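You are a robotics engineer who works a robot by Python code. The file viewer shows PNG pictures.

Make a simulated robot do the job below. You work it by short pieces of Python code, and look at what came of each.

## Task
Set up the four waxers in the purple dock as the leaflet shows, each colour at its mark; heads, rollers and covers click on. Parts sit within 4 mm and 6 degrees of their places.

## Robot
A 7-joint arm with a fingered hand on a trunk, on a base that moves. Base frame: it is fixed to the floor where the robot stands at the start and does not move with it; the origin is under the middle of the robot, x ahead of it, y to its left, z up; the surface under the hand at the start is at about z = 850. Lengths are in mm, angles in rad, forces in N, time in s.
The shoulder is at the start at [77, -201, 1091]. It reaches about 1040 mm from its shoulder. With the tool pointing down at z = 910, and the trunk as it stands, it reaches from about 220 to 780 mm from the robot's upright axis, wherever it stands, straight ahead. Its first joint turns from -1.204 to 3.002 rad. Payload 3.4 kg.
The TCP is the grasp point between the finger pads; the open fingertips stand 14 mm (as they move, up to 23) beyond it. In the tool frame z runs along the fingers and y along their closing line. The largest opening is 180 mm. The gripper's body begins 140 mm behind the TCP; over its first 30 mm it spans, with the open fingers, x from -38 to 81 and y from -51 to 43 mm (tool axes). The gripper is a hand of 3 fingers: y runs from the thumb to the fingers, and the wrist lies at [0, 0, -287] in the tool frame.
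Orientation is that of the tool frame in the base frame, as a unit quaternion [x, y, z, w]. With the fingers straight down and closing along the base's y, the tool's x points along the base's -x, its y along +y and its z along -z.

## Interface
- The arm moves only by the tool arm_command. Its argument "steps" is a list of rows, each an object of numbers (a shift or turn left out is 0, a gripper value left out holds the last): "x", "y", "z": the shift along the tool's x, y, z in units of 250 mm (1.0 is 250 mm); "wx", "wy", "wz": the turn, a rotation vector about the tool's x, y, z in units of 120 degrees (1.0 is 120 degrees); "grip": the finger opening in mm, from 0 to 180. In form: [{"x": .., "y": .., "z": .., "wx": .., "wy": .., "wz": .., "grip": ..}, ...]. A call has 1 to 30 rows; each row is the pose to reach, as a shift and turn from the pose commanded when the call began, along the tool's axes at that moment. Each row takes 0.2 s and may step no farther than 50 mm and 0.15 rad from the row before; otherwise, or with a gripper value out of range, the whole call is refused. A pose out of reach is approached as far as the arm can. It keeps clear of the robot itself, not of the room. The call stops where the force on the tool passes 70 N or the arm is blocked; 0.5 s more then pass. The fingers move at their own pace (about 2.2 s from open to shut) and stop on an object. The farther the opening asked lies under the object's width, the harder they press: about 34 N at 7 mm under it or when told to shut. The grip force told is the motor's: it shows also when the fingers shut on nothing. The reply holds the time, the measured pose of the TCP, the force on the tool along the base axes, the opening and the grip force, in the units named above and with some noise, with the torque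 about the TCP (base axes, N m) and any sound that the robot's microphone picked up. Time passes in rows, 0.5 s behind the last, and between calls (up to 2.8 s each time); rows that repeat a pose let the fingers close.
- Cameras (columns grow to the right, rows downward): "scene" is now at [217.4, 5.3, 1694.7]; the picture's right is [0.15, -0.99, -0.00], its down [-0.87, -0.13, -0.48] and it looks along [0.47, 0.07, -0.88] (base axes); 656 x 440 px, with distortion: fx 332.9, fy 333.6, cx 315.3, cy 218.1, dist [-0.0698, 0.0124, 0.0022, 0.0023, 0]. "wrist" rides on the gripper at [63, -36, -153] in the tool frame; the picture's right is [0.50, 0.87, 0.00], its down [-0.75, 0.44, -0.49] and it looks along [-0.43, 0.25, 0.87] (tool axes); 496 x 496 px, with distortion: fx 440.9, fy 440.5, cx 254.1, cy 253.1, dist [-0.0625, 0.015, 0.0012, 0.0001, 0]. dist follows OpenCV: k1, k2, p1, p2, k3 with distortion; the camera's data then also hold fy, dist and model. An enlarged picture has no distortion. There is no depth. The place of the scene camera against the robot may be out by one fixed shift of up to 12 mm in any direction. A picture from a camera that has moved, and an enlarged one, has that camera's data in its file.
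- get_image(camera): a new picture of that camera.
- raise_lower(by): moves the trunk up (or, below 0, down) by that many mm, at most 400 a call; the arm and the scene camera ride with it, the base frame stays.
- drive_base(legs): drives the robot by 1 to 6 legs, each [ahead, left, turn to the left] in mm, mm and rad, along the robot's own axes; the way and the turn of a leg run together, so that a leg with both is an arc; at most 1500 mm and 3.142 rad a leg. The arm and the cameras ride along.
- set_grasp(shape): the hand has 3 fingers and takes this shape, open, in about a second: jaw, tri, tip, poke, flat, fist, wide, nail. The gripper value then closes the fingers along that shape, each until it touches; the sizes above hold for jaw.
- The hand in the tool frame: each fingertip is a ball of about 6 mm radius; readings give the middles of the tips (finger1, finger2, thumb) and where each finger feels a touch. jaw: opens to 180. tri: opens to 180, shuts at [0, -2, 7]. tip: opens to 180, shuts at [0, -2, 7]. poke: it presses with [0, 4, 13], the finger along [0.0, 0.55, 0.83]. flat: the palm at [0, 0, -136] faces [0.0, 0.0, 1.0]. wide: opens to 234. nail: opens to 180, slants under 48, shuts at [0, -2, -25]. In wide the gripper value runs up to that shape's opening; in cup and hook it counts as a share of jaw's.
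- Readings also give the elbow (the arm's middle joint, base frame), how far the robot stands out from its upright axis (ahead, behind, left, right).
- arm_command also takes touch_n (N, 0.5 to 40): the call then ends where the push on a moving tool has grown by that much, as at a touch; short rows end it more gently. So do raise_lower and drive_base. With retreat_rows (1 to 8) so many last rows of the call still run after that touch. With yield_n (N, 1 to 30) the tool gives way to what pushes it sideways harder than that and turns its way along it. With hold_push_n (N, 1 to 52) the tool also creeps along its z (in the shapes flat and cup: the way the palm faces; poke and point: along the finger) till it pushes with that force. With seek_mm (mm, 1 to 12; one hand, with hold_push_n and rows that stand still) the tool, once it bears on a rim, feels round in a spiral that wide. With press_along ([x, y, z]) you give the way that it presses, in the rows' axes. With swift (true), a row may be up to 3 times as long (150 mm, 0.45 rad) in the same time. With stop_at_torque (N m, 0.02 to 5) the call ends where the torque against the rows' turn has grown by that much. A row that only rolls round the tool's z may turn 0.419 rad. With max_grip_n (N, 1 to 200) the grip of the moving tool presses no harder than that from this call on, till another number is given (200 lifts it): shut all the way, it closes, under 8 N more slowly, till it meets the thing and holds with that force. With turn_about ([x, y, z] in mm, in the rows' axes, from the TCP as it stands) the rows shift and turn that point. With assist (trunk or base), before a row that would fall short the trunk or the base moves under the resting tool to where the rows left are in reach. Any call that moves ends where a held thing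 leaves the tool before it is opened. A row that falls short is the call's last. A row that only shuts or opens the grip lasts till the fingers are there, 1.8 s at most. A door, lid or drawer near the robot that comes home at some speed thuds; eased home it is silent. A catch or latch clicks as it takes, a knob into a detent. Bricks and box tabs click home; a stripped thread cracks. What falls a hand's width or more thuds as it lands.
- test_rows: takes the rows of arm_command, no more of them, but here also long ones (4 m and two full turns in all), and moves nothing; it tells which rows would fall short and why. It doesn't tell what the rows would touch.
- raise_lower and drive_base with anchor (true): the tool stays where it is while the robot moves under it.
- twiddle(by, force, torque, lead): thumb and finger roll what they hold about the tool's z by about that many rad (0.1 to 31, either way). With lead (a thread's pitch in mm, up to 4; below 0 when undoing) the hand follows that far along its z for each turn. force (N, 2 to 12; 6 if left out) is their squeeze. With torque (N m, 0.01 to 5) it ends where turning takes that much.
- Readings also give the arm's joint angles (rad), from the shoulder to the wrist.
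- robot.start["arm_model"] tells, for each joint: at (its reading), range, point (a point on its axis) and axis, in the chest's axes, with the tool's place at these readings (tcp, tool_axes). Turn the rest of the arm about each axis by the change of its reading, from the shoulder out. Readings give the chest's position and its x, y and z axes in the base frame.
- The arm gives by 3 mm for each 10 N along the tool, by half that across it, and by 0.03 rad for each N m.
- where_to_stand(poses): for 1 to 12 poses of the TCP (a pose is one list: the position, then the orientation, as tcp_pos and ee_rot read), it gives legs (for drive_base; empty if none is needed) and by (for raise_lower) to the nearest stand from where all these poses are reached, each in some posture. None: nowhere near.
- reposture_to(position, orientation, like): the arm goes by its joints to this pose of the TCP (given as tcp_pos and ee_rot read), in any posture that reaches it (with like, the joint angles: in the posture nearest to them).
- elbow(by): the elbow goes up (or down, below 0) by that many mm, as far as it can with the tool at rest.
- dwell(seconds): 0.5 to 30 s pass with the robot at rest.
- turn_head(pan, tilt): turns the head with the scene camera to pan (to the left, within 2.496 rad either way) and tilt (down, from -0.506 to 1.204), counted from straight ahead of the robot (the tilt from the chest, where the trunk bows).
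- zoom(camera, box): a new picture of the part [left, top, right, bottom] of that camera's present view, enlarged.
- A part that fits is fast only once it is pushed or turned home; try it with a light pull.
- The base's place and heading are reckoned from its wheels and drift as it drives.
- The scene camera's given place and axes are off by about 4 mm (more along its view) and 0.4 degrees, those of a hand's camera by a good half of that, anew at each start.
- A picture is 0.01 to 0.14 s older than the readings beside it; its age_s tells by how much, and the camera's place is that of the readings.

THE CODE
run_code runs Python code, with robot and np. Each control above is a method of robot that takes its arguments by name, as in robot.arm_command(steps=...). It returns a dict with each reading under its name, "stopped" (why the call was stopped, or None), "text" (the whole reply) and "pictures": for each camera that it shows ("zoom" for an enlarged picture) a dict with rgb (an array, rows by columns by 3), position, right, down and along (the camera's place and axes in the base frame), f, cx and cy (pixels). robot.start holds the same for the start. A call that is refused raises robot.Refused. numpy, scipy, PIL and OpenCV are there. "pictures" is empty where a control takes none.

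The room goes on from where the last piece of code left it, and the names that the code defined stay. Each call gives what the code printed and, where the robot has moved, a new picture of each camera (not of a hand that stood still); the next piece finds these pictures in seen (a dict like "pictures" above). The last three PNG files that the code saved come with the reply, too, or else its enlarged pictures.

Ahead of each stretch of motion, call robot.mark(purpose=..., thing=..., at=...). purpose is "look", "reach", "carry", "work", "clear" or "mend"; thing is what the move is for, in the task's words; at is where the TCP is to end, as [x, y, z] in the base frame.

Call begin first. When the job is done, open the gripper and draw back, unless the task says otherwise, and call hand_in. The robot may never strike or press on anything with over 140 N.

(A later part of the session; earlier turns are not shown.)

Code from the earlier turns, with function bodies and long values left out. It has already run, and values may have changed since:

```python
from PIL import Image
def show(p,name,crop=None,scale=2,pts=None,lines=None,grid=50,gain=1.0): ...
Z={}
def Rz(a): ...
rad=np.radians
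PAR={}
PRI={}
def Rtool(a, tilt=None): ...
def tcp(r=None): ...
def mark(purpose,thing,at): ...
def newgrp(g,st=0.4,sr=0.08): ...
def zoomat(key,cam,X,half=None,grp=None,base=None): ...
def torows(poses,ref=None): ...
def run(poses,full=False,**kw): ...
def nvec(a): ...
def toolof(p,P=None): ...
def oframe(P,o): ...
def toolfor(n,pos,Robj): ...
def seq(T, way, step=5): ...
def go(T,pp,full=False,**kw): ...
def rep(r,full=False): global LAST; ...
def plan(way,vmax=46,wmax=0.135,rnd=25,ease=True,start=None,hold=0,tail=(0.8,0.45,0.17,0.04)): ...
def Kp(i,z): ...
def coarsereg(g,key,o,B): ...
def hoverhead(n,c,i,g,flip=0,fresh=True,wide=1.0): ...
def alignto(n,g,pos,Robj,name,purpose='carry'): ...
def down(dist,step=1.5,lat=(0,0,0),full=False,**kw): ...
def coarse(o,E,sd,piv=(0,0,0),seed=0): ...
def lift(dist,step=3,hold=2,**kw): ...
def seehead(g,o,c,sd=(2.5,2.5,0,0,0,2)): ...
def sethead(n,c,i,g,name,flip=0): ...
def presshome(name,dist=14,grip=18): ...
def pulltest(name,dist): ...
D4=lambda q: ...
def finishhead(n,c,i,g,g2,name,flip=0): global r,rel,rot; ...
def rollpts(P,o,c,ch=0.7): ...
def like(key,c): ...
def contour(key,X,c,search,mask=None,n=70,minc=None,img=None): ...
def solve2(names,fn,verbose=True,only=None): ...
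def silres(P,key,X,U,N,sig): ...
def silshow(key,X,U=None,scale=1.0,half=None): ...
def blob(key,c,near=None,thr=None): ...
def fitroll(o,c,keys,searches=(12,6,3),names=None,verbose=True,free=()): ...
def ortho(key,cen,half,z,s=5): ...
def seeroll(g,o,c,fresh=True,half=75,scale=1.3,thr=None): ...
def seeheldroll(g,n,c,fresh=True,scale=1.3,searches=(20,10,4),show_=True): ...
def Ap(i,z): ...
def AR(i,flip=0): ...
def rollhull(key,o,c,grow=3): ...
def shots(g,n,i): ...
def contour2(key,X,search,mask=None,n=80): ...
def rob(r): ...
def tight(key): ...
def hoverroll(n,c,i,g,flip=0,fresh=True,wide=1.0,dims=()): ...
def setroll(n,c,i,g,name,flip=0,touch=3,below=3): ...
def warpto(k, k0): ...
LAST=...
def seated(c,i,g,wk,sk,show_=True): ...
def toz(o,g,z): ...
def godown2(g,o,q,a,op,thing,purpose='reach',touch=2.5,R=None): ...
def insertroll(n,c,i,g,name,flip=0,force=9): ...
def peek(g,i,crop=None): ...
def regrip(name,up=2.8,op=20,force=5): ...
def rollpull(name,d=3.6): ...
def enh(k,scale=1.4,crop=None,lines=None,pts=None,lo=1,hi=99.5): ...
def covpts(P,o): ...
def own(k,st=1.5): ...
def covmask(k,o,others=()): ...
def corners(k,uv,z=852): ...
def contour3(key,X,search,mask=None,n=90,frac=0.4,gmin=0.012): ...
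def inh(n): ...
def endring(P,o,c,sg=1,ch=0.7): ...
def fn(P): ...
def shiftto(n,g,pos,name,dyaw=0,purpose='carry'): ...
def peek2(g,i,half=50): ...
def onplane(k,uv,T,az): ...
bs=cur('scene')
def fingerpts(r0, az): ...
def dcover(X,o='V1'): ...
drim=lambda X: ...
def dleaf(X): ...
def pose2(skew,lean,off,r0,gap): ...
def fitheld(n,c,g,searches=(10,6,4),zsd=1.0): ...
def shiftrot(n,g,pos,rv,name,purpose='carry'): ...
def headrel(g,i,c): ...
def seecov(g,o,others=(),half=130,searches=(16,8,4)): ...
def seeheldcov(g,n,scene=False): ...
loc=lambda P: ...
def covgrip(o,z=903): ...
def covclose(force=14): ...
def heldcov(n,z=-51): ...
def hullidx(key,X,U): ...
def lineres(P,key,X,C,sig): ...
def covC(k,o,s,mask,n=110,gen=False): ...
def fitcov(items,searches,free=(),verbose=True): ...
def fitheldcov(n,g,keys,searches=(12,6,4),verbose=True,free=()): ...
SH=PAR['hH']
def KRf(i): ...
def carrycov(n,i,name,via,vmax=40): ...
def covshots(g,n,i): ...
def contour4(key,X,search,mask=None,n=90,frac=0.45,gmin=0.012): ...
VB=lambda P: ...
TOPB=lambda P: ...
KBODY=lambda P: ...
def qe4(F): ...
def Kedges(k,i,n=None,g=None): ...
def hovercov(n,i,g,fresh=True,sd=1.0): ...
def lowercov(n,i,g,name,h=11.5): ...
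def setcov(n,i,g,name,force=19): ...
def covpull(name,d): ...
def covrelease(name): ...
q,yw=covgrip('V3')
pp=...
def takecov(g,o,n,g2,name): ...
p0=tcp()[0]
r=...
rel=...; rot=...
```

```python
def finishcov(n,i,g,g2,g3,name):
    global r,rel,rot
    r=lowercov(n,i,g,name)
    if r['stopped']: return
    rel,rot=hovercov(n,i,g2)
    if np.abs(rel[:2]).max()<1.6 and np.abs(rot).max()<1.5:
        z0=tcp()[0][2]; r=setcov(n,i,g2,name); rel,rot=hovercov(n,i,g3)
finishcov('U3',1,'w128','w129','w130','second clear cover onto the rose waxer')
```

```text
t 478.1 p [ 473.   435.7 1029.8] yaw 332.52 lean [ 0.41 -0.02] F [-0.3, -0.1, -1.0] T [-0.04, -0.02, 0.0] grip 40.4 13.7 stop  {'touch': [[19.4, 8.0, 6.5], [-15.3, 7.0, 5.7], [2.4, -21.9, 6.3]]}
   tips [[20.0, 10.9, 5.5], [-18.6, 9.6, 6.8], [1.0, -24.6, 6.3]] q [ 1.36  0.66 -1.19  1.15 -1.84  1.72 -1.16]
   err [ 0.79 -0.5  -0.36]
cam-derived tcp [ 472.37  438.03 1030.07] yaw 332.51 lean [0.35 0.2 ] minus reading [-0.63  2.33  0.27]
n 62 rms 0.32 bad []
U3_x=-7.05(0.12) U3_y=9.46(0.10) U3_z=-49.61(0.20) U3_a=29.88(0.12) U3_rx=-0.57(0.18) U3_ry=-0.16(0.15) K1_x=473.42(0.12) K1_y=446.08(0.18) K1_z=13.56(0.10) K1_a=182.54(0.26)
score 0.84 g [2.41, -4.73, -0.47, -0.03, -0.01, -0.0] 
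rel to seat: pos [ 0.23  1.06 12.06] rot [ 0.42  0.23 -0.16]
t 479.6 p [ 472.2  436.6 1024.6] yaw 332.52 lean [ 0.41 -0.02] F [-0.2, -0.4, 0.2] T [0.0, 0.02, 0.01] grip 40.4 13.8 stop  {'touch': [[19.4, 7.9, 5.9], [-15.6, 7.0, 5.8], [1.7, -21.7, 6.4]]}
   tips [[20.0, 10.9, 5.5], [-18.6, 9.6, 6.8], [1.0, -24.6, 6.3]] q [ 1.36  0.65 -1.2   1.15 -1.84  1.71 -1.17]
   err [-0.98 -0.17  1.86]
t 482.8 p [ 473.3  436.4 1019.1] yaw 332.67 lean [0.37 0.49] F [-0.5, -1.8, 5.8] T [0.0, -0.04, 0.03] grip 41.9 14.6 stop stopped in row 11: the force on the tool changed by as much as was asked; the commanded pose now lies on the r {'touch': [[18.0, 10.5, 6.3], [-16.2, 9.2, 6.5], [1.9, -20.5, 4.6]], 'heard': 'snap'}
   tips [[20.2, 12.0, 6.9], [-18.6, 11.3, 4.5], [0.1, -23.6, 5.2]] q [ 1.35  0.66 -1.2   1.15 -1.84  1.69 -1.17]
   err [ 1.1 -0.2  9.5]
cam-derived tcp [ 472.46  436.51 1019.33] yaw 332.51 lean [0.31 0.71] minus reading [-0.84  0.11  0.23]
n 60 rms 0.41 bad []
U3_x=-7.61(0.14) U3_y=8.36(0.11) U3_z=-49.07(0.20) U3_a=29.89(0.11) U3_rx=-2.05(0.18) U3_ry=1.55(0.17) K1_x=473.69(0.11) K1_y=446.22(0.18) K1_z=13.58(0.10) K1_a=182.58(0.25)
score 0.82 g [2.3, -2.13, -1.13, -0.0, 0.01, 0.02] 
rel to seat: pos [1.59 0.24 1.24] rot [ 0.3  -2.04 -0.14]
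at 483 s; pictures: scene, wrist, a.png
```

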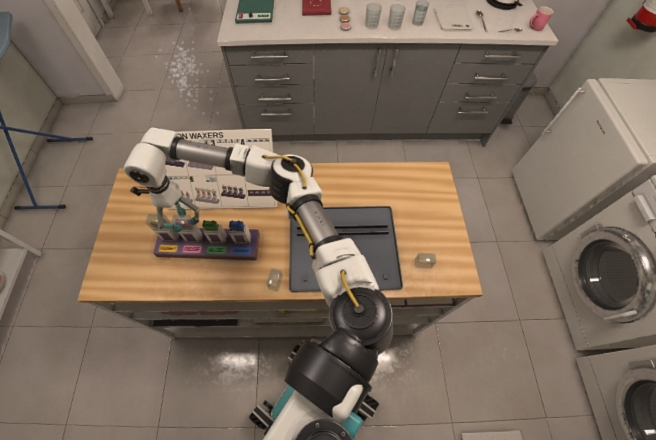

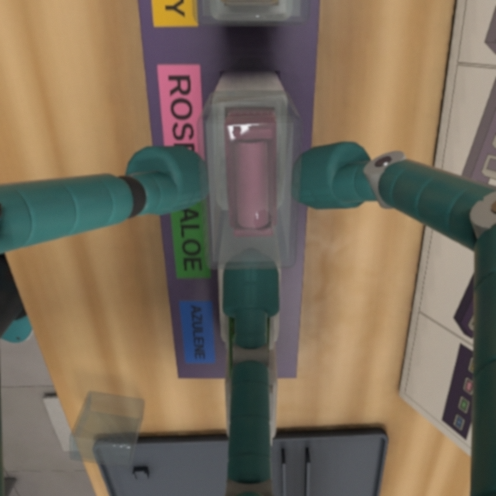

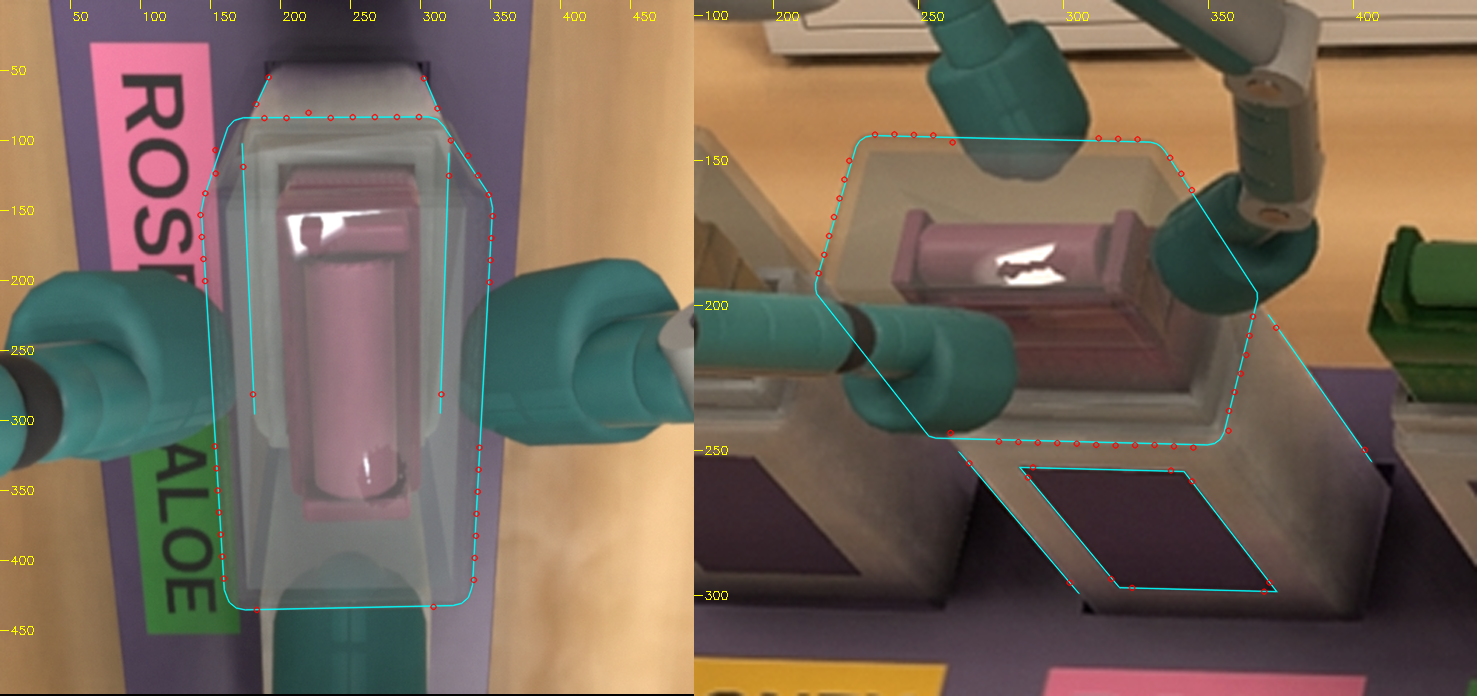

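```python
r=covpull('second clear cover',6.5)
if not r.get('heard') and r['mean force'][2]<-1.5:
    r=covrelease('the second clear cover')
    p0,R0=tcp(); q,yw=covgrip('V4'); mark('reach','third clear cover',q)
    pp=plan([(p0+[0,0,42],None,52),((478,230,1070),332,52),((456,-220,1030),331,52),((q[0],q[1],985),yw,52),((q[0],q[1],945),yw,52)],rnd=40)
    print(len(pp)); r=run(pp)
    seecov('w131','V4')
    newgrp('S131',1.5,0.1); show(zoomat('S131_K01','scene',(Kp(0,120)+Kp(1,120))/2,None,'S131',bs),'b.png',crop=(100,100,656,440),scale=2,gain=1.2)
```

```text
t 484.2 p [ 473.1  436.2 1023.6] yaw 332.52 lean [0.43 0.4 ] F [-0.5, 0.6, -3.3] T [-0.03, -0.02, 0.01] grip 41.6 14.4 stop  {'mean force': [-0.07, 0.1, -2.69], 'touch': [[18.8, 9.8, 5.8], [-16.3, 8.5, 5.7], [1.6, -20.8, 5.5]]}
   tips [[20.0, 13.6, 5.5], [-19.1, 11.0, 5.6], [0.1, -23.6, 5.2]] q [ 1.35  0.66 -1.2   1.16 -1.84  1.7  -1.16]
t 485.8 p [ 472.7  436.  1023.1] yaw 332.52 lean [0.43 0.4 ] F [-0.2, -0.9, 0.8] T [-0.01, -0.02, 0.01] grip 49.4 0.0 stop  {'mean force': [0.06, 0.12, -0.27]}
   tips [[26.9, 16.1, 6.7], [-25.8, 14.8, 7.8], [-0.3, -29.9, 7.7]] q [ 1.35  0.66 -1.2   1.16 -1.84  1.7  -1.16]
23
t 491.2 p [ 454.4 -247.3 1022.1] yaw 330.67 lean [ 0.02 -0.26] F [0.0, -0.5, -0.7] T [0.02, -0.05, 0.01] grip 52.7 0.0 stop  {'out of reach, approached as far as the arm can': 'row 17 (row 17: joint 2 at its end (1 is at the shoulder); short by 9.0 mm and 0.0 rad)'}
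   tips [[27.2, 16.0, 7.7], [-28.1, 15.5, 7.0], [-0.7, -31.3, 6.8]] q [ 0.84  2.57 -1.63  2.16 -1.26  0.86 -2.12]
   err [  2.65 119.33  77.1 ] [-0.26 -0.02 -0.13]
cam-derived tcp [ 453.94 -246.79 1021.8 ] yaw 330.60 lean [-0.21 -0.16] minus reading [-0.46  0.51 -0.3 ]
n 60 rms 0.21 V4_x=449.43(0.19) V4_y=-356.00(0.15) V4_a=361.05(0.51)
at 491 s; pictures: scene, wrist, a.png, b.png
```

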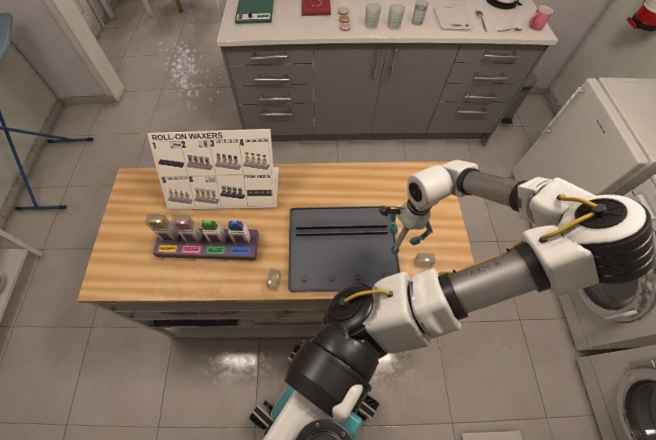

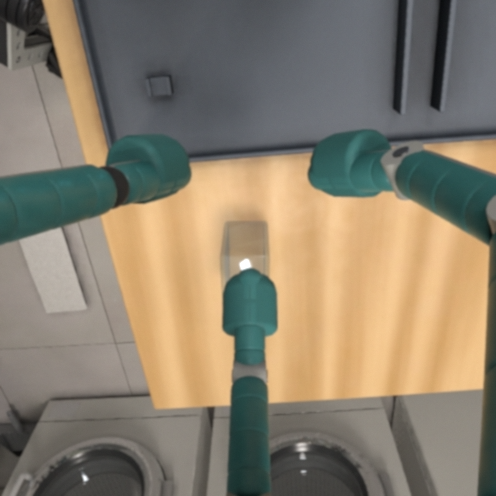

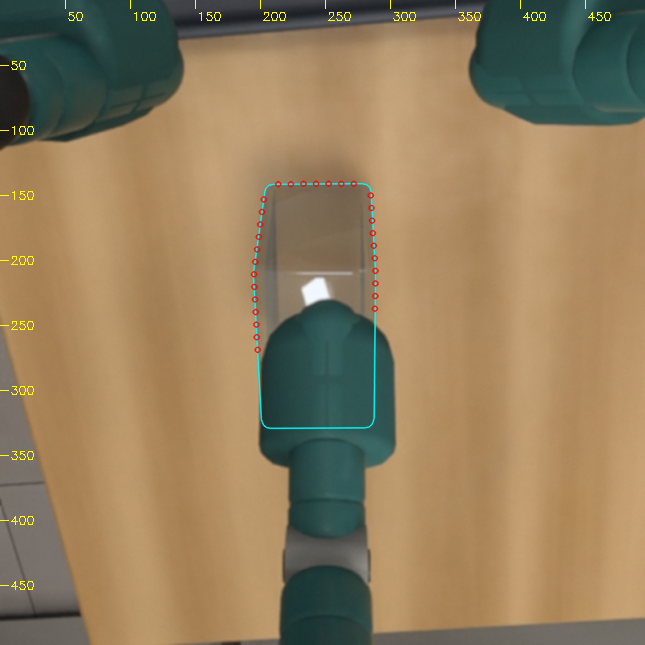

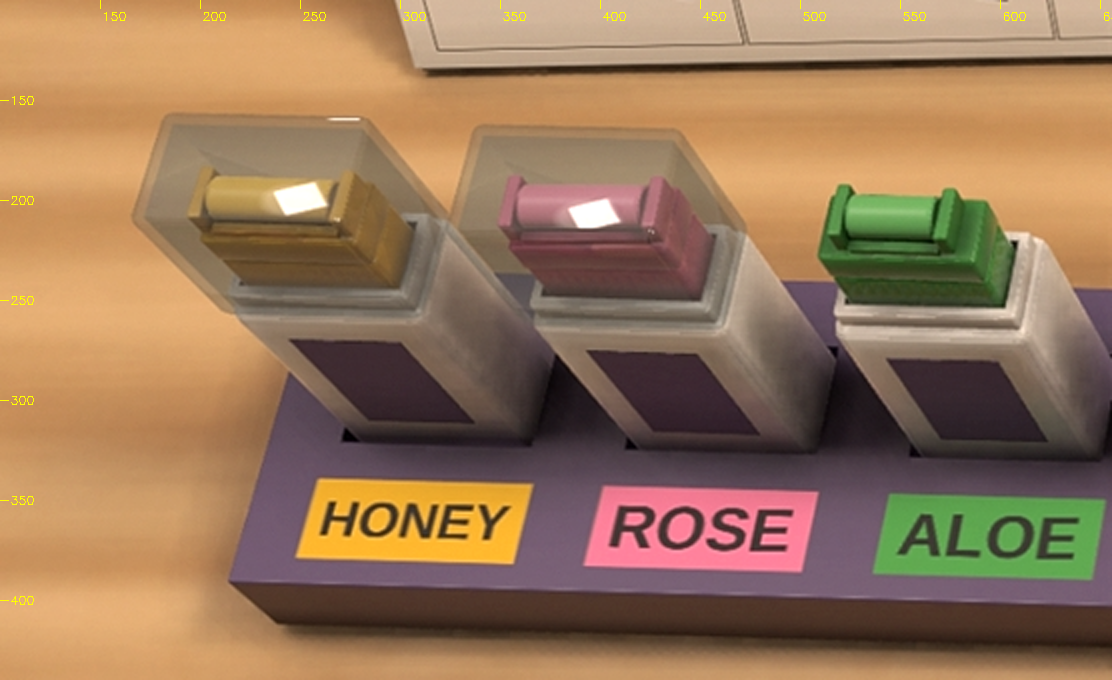

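```python
PAR.update(V4_x=450.5,V4_y=-356.5,V4_a=360.9)
q,yw=covgrip('V4'); print(LAST['text'])
print([(j['range'],j['at']) for j in robot.start['arm_model']['joints']] if 'joints' in robot.start['arm_model'] else robot.start['arm_model'])
pp=plan([((q[0]+10,q[1]+20,990),yw,52),((q[0],q[1],945),yw,52),((q[0],q[1],903),yw,52)],rnd=30)
t=robot.test_rows(steps=torows(pp)); print(t['text'])
Image.fromarray(np.zeros((8,8,3),np.uint8)).save('a.png')
```

```text
time_s: 491.2
tcp_pos: [454.4, -247.3, 1022.1]
ee_rot: [0.863, 0.505, -0.001, 0.002]
force: [0.0, -0.5, -0.7]
ft_torque: [0.02, -0.05, 0.01]
grip_width: 52.7
gripper_force: 0.0
shape: jaw
fingertips: [[27.2, 16.0, 7.7], [-28.1, 15.5, 7.0], [-0.7, -31.3, 6.8]]
joint angles: [0.845, 2.567, -1.628, 2.159, -1.258, 0.864, -2.117]
elbow: [222.3, -407.0, 1538.4]
out of reach, approached as far as the arm can: row 17 (row 17: joint 2 at its end (1 is at the shoulder); short by 9.0 mm and 0.0 rad)
joints allow a turn about the tool's z of: [5.236, -0.873]
trunk travel left (down, up): [-439.0, 103.0]
robot x, y, heading: [-49.6, -9.2, 1.053]
stands out: [287.0, 291.0, 262.0, 671.0]
chest position: [-45.0, -13.7, 1332.5]
chest axes: [[0.4957, 0.8685, -0.0056], [-0.8684, 0.4957, 0.0057], [0.0077, 0.002, 1.0]]
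head pan, tilt: [-0.979, 1.07]
{'at': [2.36998, 0.44785, -1.44251, 1.41756, -1.04859, 2.00957, 2.69549], 'range': [[-1.15192, 2.96706], [-0.40143, 2.56563], [-2.56563, 2.56563], [0.03491, 2.51327], [-2.86234, 2.86234], [-2.00713, 2.00713], [-3.00197, 3.00197]], 'point': [[15.4, -122.7, 0.3], [15.3, -197.6, 0.6], [87.5, -247.4, 75.6], [262.7, -334.9, 263.4], [315.6, -259.9, 337.7], [329.4, -33.5, 444.0], [340.2, -33.8, 390.1]], 'axis': [[-0.0006, -1.0, 0.003], [0.7197, -0.0025, -0.6943], [0.6256, -0.4314, 0.65], [-0.7523, -0.1129, 0.6491], [0.2997, 0.8187, 0.4897], [-0.8837, 0.4317, -0.1808], [0.198, -0.0052, -0.9802]], 'slides': [False, False, False, False, False, False, False], 'tcp': [386.2, -35.0, 162.5], 'tool_axes': [[-0.9802, 0.0003, -0.198], [0.0013, 1.0, -0.005], [0.198, -0.0052, -0.9802]]}
every row is in reach
fingertips at the last pose, as now bent (base frame): [[478.0, -348.0, 895.0], [451.0, -397.0, 895.0], [422.0, -349.0, 895.0]]
at 491 s; pictures: scene, wrist, a.png
```

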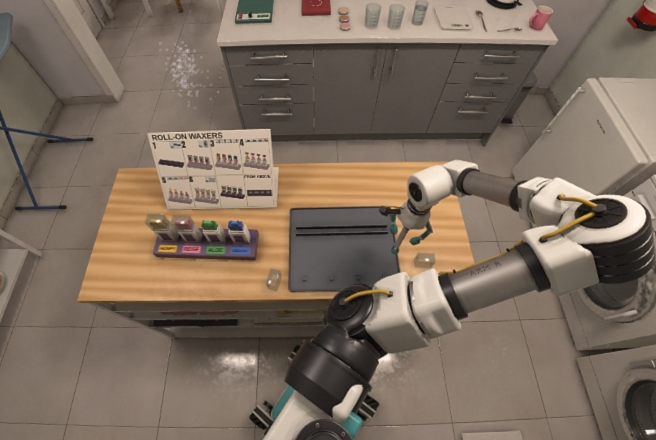

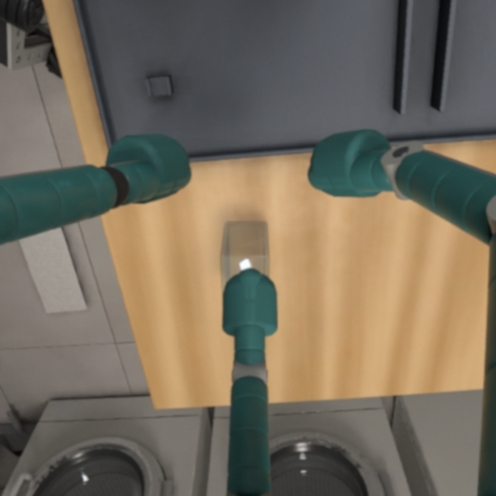

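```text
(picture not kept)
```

```python
mark('reach','third clear cover',q)
r=run(plan([((q[0]+10,q[1]+20,990),yw,52),((q[0],q[1],945),yw,52)],rnd=30,vmax=28))
seecov('w132','V4')
```

```text
t 493.5 p [ 449.7 -364.7  944.4] yaw 331.08 lean [ 0.02 -0.26] F [-0.3, -0.1, 0.2] T [0.0, -0.02, 0.02] grip 52.7 0.0 stop  
   tips [[27.2, 16.0, 7.7], [-28.1, 15.5, 7.0], [-0.7, -31.3, 6.8]] q [ 0.84  2.51 -2.02  1.94 -1.09  0.59 -2.56]
   err [-0.93 -0.2  -0.6 ] [-0.26 -0.02  0.18]
cam-derived tcp [ 449.97 -363.55  943.6 ] yaw 331.03 lean [-0.18  0.07] minus reading [ 0.27  1.15 -0.8 ]
n 100 rms 0.24 V4_x=449.92(0.04) V4_y=-355.77(0.06) V4_a=360.72(0.12)
at 493 s; pictures: scene, wrist, a.png
```

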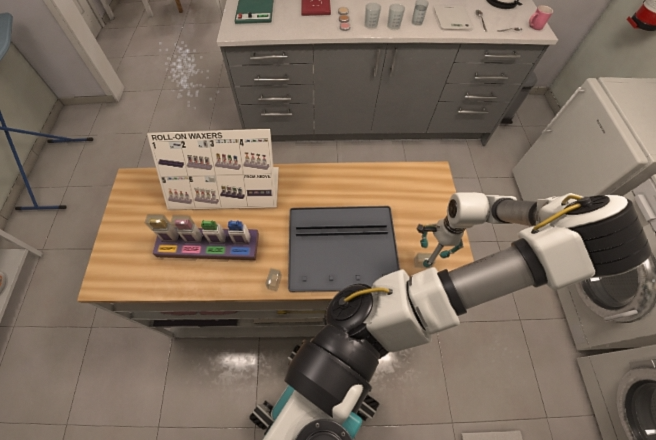

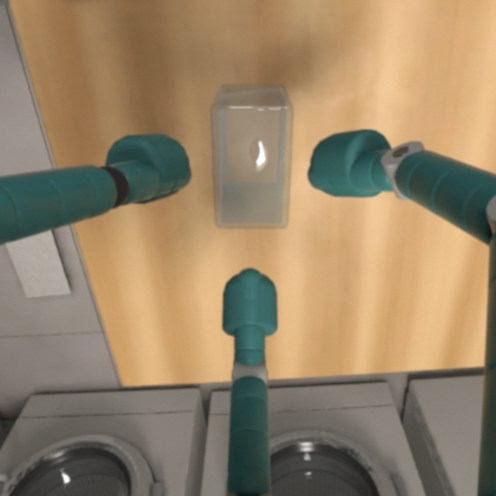

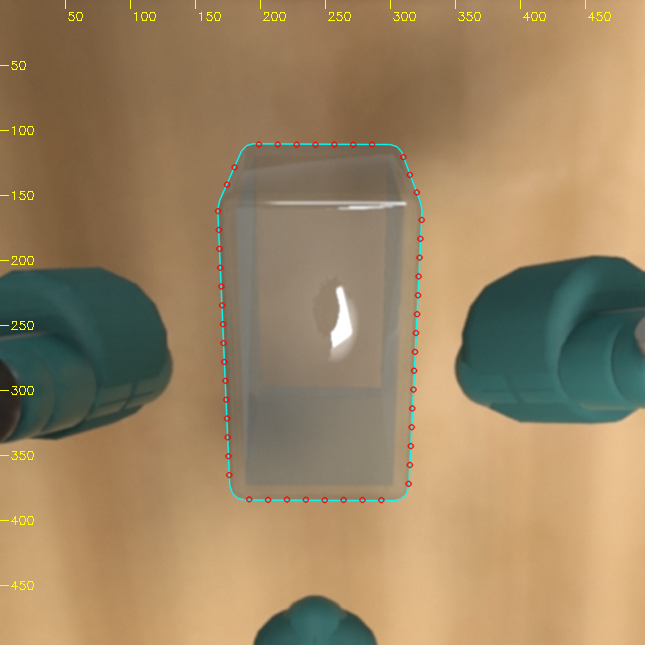

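```python
r=takecov('w132','V4','U4','w133','third clear cover')
```

```text
t 496.0 p [ 450.5 -366.   904.1] yaw 330.67 lean [-0.16  0.04] F [0.0, 0.2, 0.1] T [-0.04, -0.03, 0.0] grip 52.7 0.1 stop  
   tips [[27.2, 16.0, 7.7], [-28.1, 15.5, 7.0], [-0.7, -31.3, 6.8]] q [ 0.88  2.43 -2.1   1.9  -1.12  0.52 -2.53]
   err [ 0.75 -0.48  0.3 ]
t 497.8 p [ 450.6 -366.   904. ] yaw 330.67 lean [-0.16  0.04] F [-0.2, -0.1, 1.1] T [-0.03, 0.02, 0.0] grip 39.5 14.0 stop  {'mean force': [0.01, -0.01, 0.17], 'touch': [[19.2, 10.5, 7.0], [-17.7, 9.6, 5.8], [2.6, -21.0, 6.2]]}
   tips [[21.0, 13.3, 7.5], [-20.1, 11.6, 6.6], [0.0, -24.2, 6.4]] q [ 0.88  2.43 -2.1   1.9  -1.12  0.52 -2.52]
cam-derived tcp [ 450.82 -364.73  903.75] yaw 330.51 lean [-0.22  0.2 ] minus reading [ 0.22  1.27 -0.25]
n 150 rms 0.36 U4_x=-5.72(0.12) U4_y=8.23(0.08) U4_z=-50.58(0.19) U4_a=29.63(0.09) U4_rx=-1.07(0.13) U4_ry=0.63(0.15) gSw133_tx=0.16(0.56) gSw133_ty=3.36(0.39) gSw133_tz=1.07(1.34)
along, across, z [  9.99   0.83 -50.58] turn -0.36977293879895257 pitch -1.069257439366442 0.6335713010340954
at 498 s; pictures: scene, wrist, a.png
```

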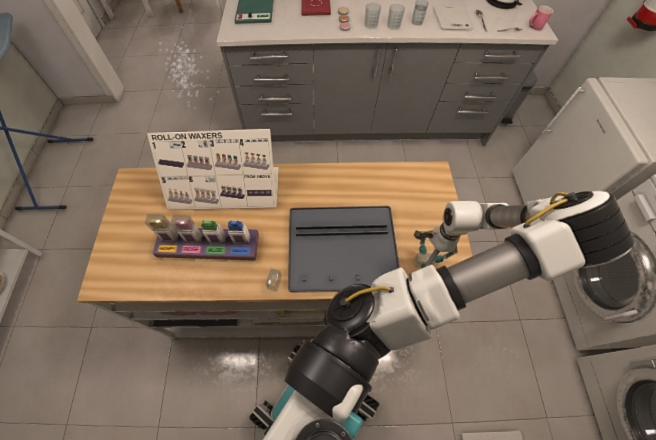

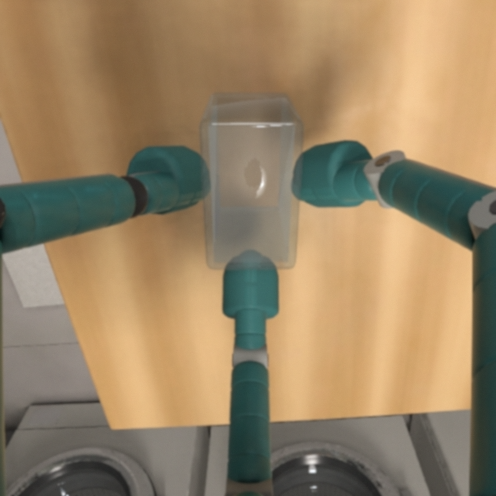

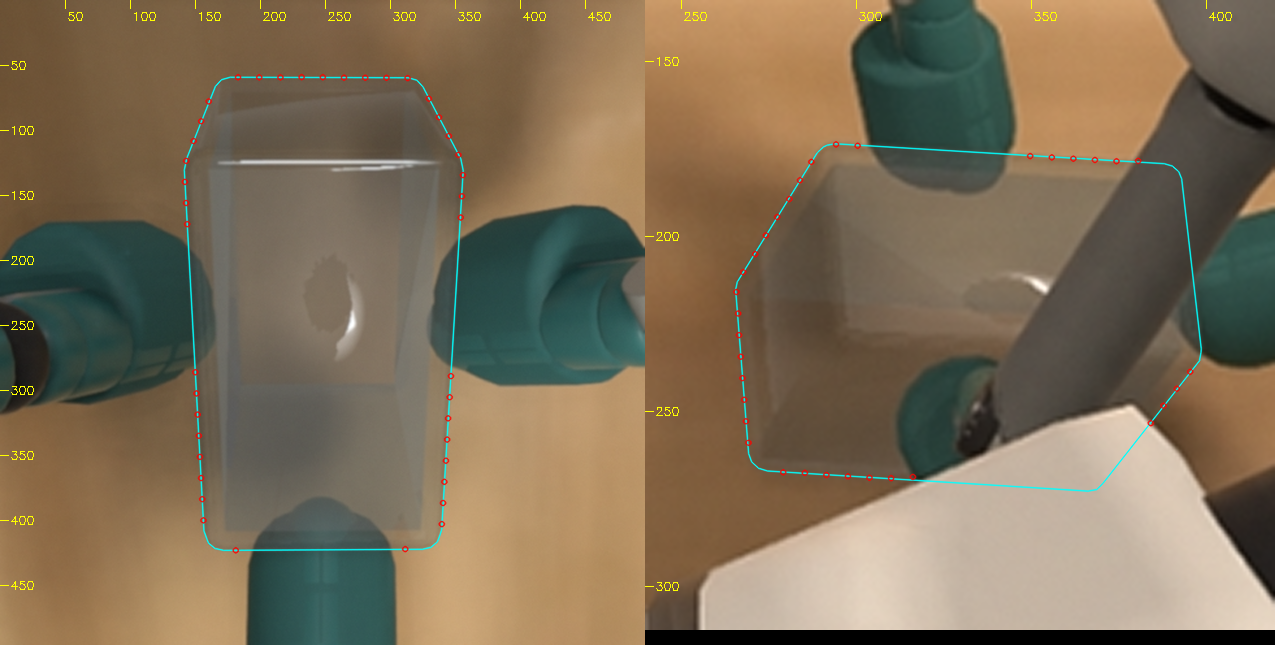

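```python
p0=tcp()[0]
r=carrycov('U4',2,'third clear cover onto the aloe waxer',[(p0+[15,10,50],None),((545,-130,1010),331),((500,170,1097),332)])
if not r['stopped'] and np.linalg.norm(tcp()[0][:2]-Kp(2,0)[:2])<25: rel,rot=hovercov('U4',2,'w134',sd=1.5)
```

```text
[ 476.15  351.01 1078.72] 333.0568254010784
24
t 503.9 p [ 475.2  351.9 1076.1] yaw 332.92 lean [1.02 0.76] F [0.6, -0.3, -0.2] T [-0.01, 0.0, -0.04] grip 39.2 14.1 stop  {'touch': [[20.0, 8.0, 5.4], [-15.6, 8.7, 6.2], [2.2, -22.2, 6.0]]}
   tips [[20.9, 11.2, 6.2], [-18.9, 10.3, 5.1], [0.1, -24.9, 6.4]] q [-0.87  2.47  0.5   1.5  -0.95  1.09 -1.23]
   err [-0.95  0.89 -2.62] [ 0.09  0.04 -0.13]
cam-derived tcp [ 476.71  351.74 1076.7 ] yaw 332.88 lean [0.97 0.79] minus reading [ 1.51 -0.16  0.6 ]
n 64 rms 0.28 bad []
U4_x=-6.50(0.13) U4_y=8.78(0.11) U4_z=-50.59(0.23) U4_a=30.23(0.13) U4_rx=-1.05(0.19) U4_ry=-0.07(0.17) K2_x=477.31(0.12) K2_y=359.05(0.18) K2_z=13.32(0.10) K2_a=182.55(0.29)
score 0.95 g [0.54, -2.03, -0.35, 0.01, 0.01, 0.02] 
rel to seat: pos [ 0.89 -2.23 58.12] rot [0.19 0.54 0.56]
at 504 s; pictures: scene, wrist, a.png
```

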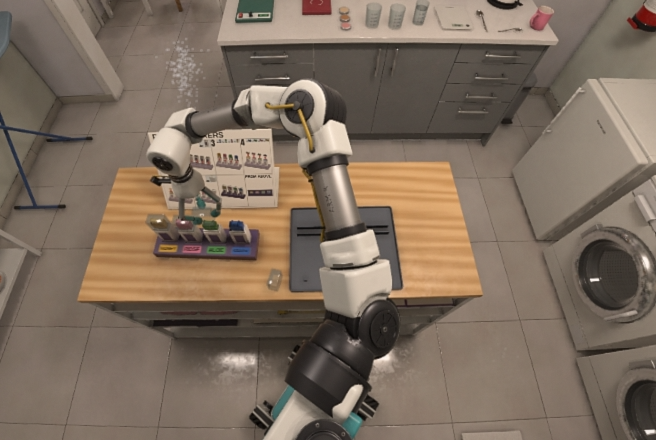

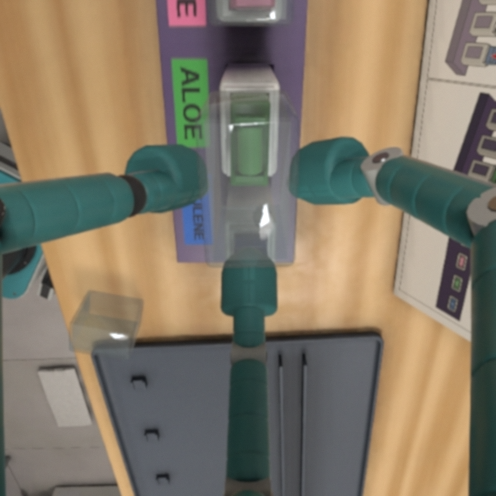

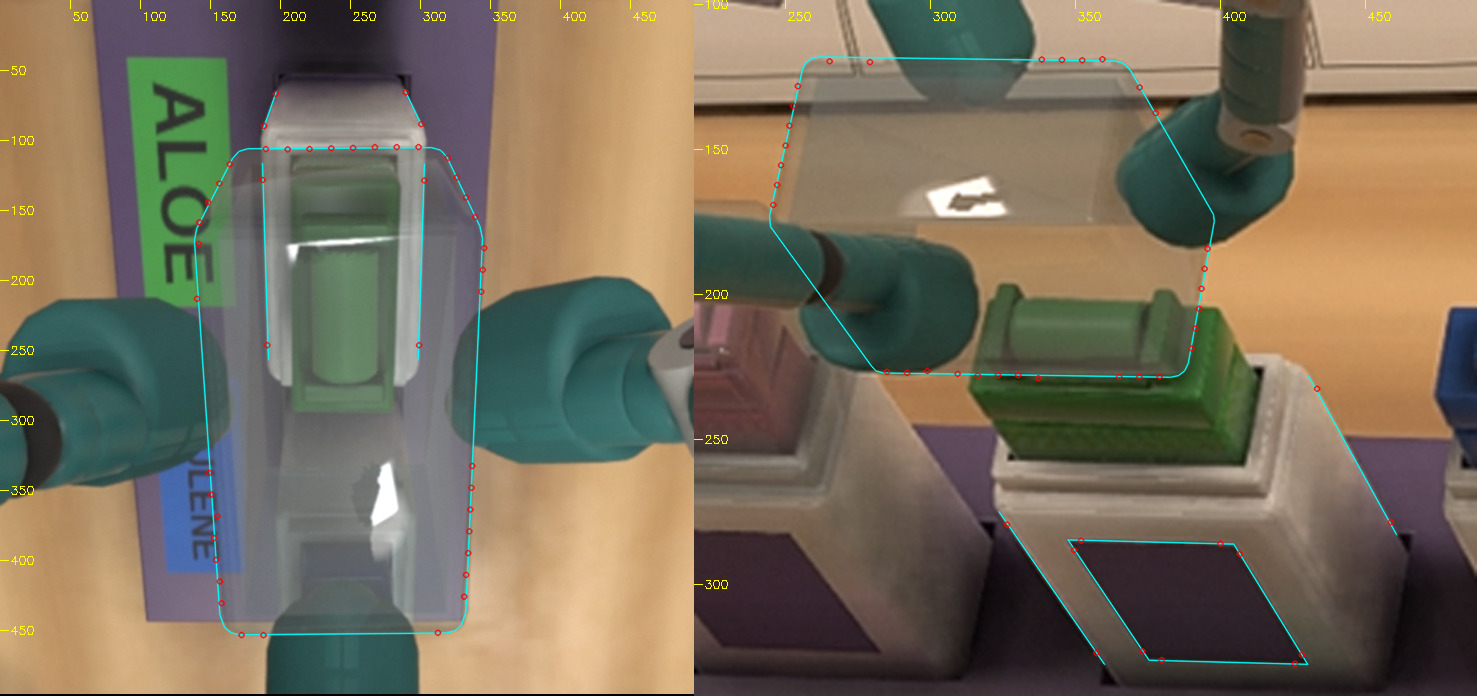

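```python
finishcov('U4',2,'w134','w135','w136','third clear cover onto the aloe waxer')
```

```text
t 507.0 p [ 477.3  349.1 1028.1] yaw 332.26 lean [1.08 0.65] F [-0.6, 0.2, -0.3] T [0.0, 0.02, 0.0] grip 39.5 14.3 stop  {'touch': [[19.2, 9.2, 5.4], [-16.6, 8.3, 6.0], [1.1, -22.6, 6.4]]}
   tips [[20.7, 10.7, 5.9], [-20.1, 10.0, 5.9], [0.1, -24.9, 6.4]] q [-0.94  2.48  0.48  1.5  -0.98  1.01 -1.21]
   err [ 0.74 -0.46 -1.33]
cam-derived tcp [ 476.33  348.79 1029.22] yaw 332.33 lean [0.83 0.67] minus reading [-0.97 -0.31  1.12]
n 62 rms 0.3 bad []
U4_x=-6.25(0.12) U4_y=9.00(0.10) U4_z=-50.26(0.20) U4_a=29.77(0.11) U4_rx=-0.45(0.17) U4_ry=-0.23(0.15) K2_x=477.28(0.12) K2_y=358.98(0.17) K2_z=13.37(0.10) K2_a=182.45(0.26)
score 0.89 g [2.42, -2.09, -0.71, -0.02, -0.01, 0.04] 
rel to seat: pos [-0.87  0.93 10.58] rot [-0.11  0.84 -0.31]
t 508.7 p [ 476.7  349.3 1026.9] yaw 332.26 lean [0.98 0.59] F [-0.3, -0.6, -1.1] T [0.01, 0.0, -0.02] grip 39.7 14.7 stop stopped in row 5: the force on the tool changed by as much as was asked; the commanded pose now lies on the ro {'touch': [[20.5, 8.0, 6.0], [-16.6, 9.3, 6.1], [2.0, -20.7, 6.1]]}
   tips [[21.1, 10.6, 6.1], [-19.3, 10.9, 6.1], [0.1, -24.9, 6.4]] q [-0.95  2.48  0.48  1.5  -0.97  1.   -1.21]
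   err [ 0.31 -0.69  4.38]
cam-derived tcp [ 475.44  349.07 1025.68] yaw 332.31 lean [0.8 0.7] minus reading [-1.26 -0.23 -1.22]
n 62 rms 0.36 bad []
U4_x=-6.85(0.13) U4_y=9.16(0.11) U4_z=-50.19(0.21) U4_a=31.03(0.11) U4_rx=-0.79(0.18) U4_ry=0.14(0.17) K2_x=477.28(0.12) K2_y=358.86(0.17) K2_z=13.43(0.10) K2_a=182.74(0.26)
score 0.81 g [2.31, -1.67, 0.31, -0.05, -0.0, 0.03] 
rel to seat: pos [ 0.58 -0.29  8.11] rot [0.   0.32 0.63]
at 509 s; pictures: scene, wrist, a.png
```

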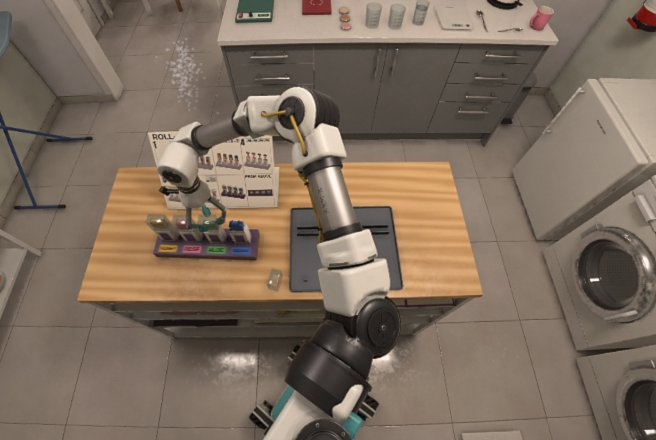

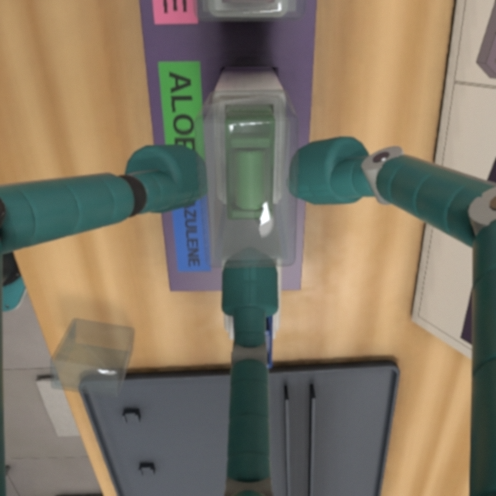

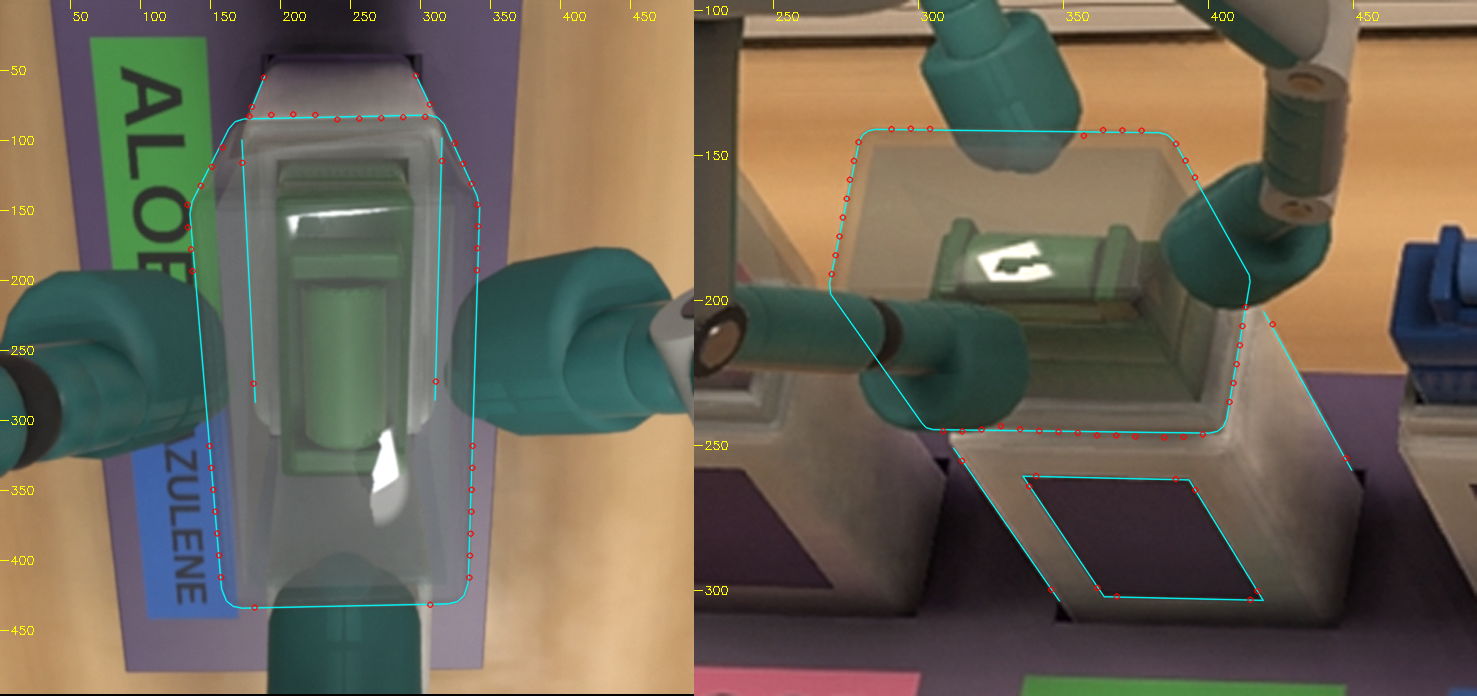

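```python
name='third clear cover onto the aloe waxer'
T=toolof(Z['w136']); a,Ra=toolfor('U4',Kp(2,SH+8.6),KRf(2)); mark('carry',name,a-[0,0,8])
Ra=Rz(rad(-0.6))@T[1]; p=oframe(PAR,'U4@w136')[0]; a=Kp(2,SH+8.6)-Rz(rad(-0.6))@(p-T[0])
r=go(T,[(a,Ra,None)]*2+seq((a,Ra),[(a-[0,0,4],None,1.3)]),touch_n=3)
if not r['stopped']:
    mark('work','click the '+name,tcp()[0]-[0,0,5]); r=down(15,step=1.4,touch_n=19)
rel,rot=hovercov('U4',2,'w137')
```

```text
t 510.0 p [ 475.8  348.5 1023.9] yaw 331.85 lean [0.83 0.63] F [0.3, 0.6, -0.4] T [-0.01, -0.02, 0.01] grip 39.6 14.3 stop  {'touch': [[20.1, 8.0, 5.1], [-15.7, 9.3, 6.0], [1.8, -22.0, 6.1]]}
   tips [[21.1, 10.6, 6.1], [-19.1, 10.1, 5.7], [0.1, -24.9, 6.4]] q [-0.95  2.48  0.48  1.5  -0.97  1.   -1.2 ]
   err [-1.37 -0.53  0.51]
t 513.1 p [ 476.   349.7 1020. ] yaw 332.00 lean [0.81 0.88] F [-1.0, -1.2, 4.4] T [0.05, 0.03, 0.06] grip 40.1 13.9 stop stopped in row 11: the force on the tool changed by as much as was asked; the commanded pose now lies on the r {'touch': [[19.4, 9.6, 5.6], [-16.0, 9.0, 6.4], [2.0, -21.4, 6.1]], 'heard': 'snap'}
   tips [[20.2, 12.3, 5.8], [-19.4, 11.0, 6.8], [0.0, -24.6, 6.0]] q [-0.96  2.48  0.48  1.49 -0.97  0.99 -1.21]
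   err [ 0.2  1.2 11.1]
cam-derived tcp [ 475.78  349.   1019.66] yaw 331.87 lean [0.62 0.94] minus reading [-0.22 -0.7  -0.34]
n 62 rms 0.43 bad []
U4_x=-7.86(0.16) U4_y=8.46(0.13) U4_z=-49.61(0.22) U4_a=29.55(0.11) U4_rx=-1.68(0.20) U4_ry=2.25(0.18) K2_x=477.40(0.12) K2_y=359.53(0.17) K2_z=13.47(0.10) K2_a=181.63(0.26)
score 0.79 g [2.18, -1.07, -1.0, 0.03, 0.03, 0.03] 
rel to seat: pos [ 1.91 -0.55  1.27] rot [-0.61 -2.17 -0.16]
at 513 s; pictures: scene, wrist, a.png
```

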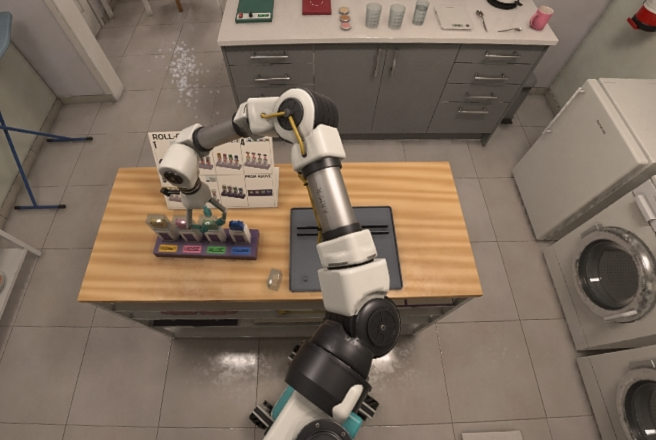

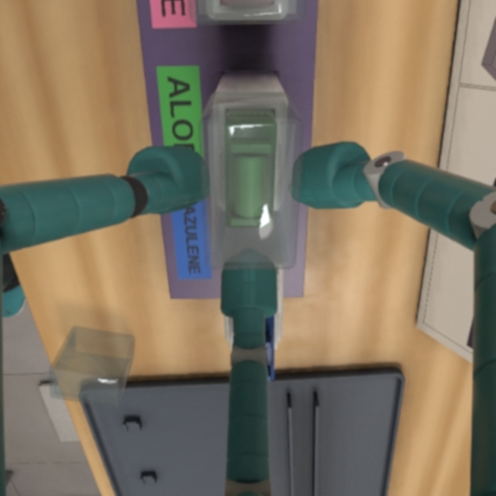

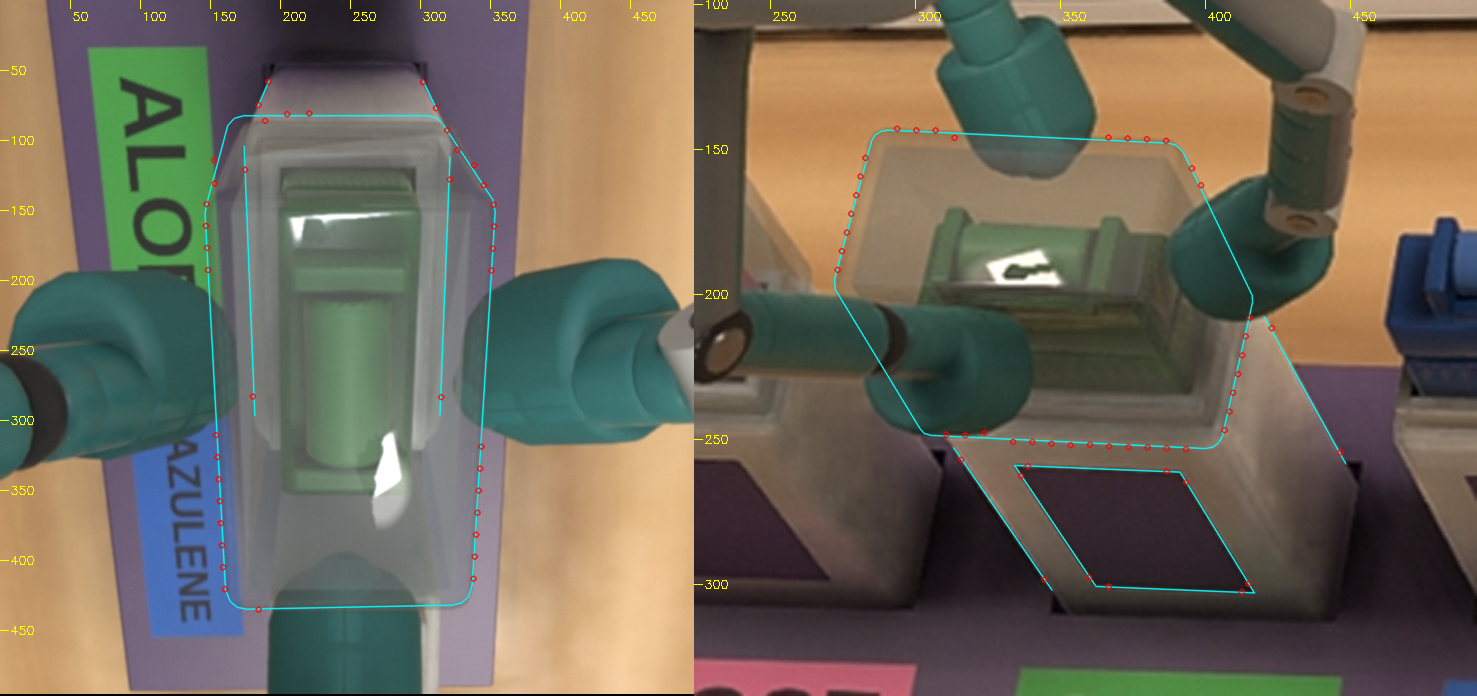

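```python
r=covpull('third clear cover',6)
print(r['text'] if isinstance(r,dict) else r)
```

```text
t 514.5 p [ 476.8  349.2 1021.6] yaw 331.85 lean [0.86 0.79] F [0.0, -0.1, -2.2] T [0.01, -0.02, -0.01] grip 40.0 14.0 stop  {'mean force': [-0.17, 0.08, -2.94], 'touch': [[19.1, 10.3, 6.0], [-16.0, 8.8, 6.0], [2.4, -20.9, 5.3]]}
   tips [[21.8, 11.6, 6.2], [-19.4, 11.0, 6.8], [0.0, -24.6, 6.0]] q [-0.95  2.48  0.47  1.5  -0.97  0.99 -1.2 ]
time_s: 514.5
tcp_pos: [476.8, 349.2, 1021.6]
ee_rot: [0.858, 0.514, 0.01, -0.002]
force: [0.0, -0.1, -2.2]
mean force: [-0.17, 0.08, -2.94]
ft_torque: [0.01, -0.02, -0.01]
grip_width: 40.0
gripper_force: 14.0
shape: jaw
fingertips: [[21.8, 11.6, 6.2], [-19.4, 11.0, 6.8], [0.0, -24.6, 6.0]]
touch: [[19.1, 10.3, 6.0], [-16.0, 8.8, 6.0], [2.4, -20.9, 5.3]]
joint angles: [-0.951, 2.477, 0.475, 1.501, -0.974, 0.991, -1.204]
elbow: [462.9, 29.8, 1485.7]
joints allow a turn about the tool's z of: [4.189, -1.745]
trunk travel left (down, up): [-438.0, 105.0]
robot x, y, heading: [-49.6, -9.2, 1.053]
stands out: [657.0, 287.0, 262.0, 517.0]
chest position: [-44.3, -9.4, 1330.9]
chest axes: [[0.4957, 0.8684, -0.0098], [-0.8684, 0.4958, 0.0047], [0.009, 0.0062, 0.9999]]
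head pan, tilt: [-0.979, 1.07]
at 515 s; pictures: scene, wrist
```

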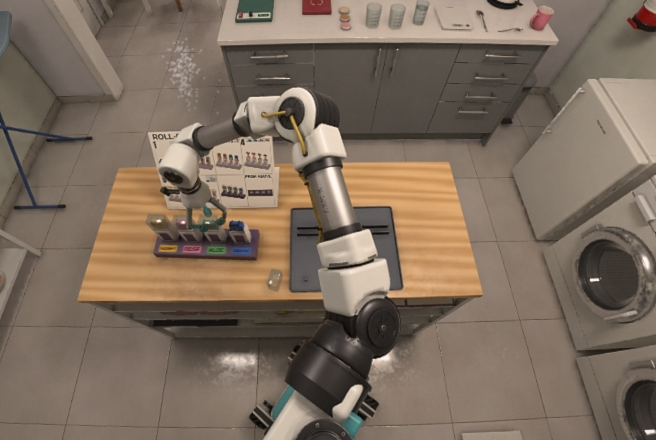

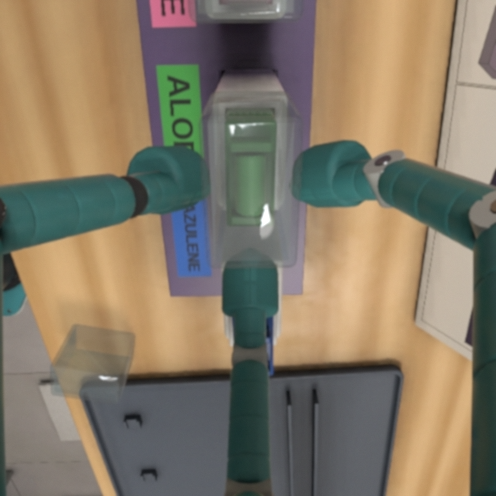

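```python
import dis
T=tcp()
print(T[0])
for a in (80.32,260.32):
    PAR['V2_a']=a
    q,yw=covgrip('V2')
    print(a,q,yw)
    p0=T[0]
    y0=331.85
    ye=yw if a>200 else yw+360
    way=[(p0+[0,0,46],y0,50),(np.array([430,275,1085.]),y0+(ye-y0)*0.35,52),(np.array([q[0]+8,q[1]+12,1020.]),ye,52),(np.array([q[0],q[1],945.]),ye,52),(np.array([q[0],q[1],903.]),ye,52)]
    pp=plan(way)
    print(len(pp))
    r=robot.test_rows(steps=torows(pp))
    print(r['text'])
```

```text
[ 476.8  349.2 1021.6]
80.32 [355.39 141.56 903.  ] 50.31999999999999
17
every row is in reach
fingertips at the last pose, as now bent (base frame): [[346.0, 164.0, 900.0], [376.0, 138.0, 900.0], [340.0, 123.0, 900.0]]
260.32 [339.61 144.25 903.  ] 230.32
20
every row is in reach
fingertips at the last pose, as now bent (base frame): [[348.0, 122.0, 900.0], [317.0, 148.0, 900.0], [354.0, 163.0, 900.0]]
at 515 s; pictures: scene, wrist
```

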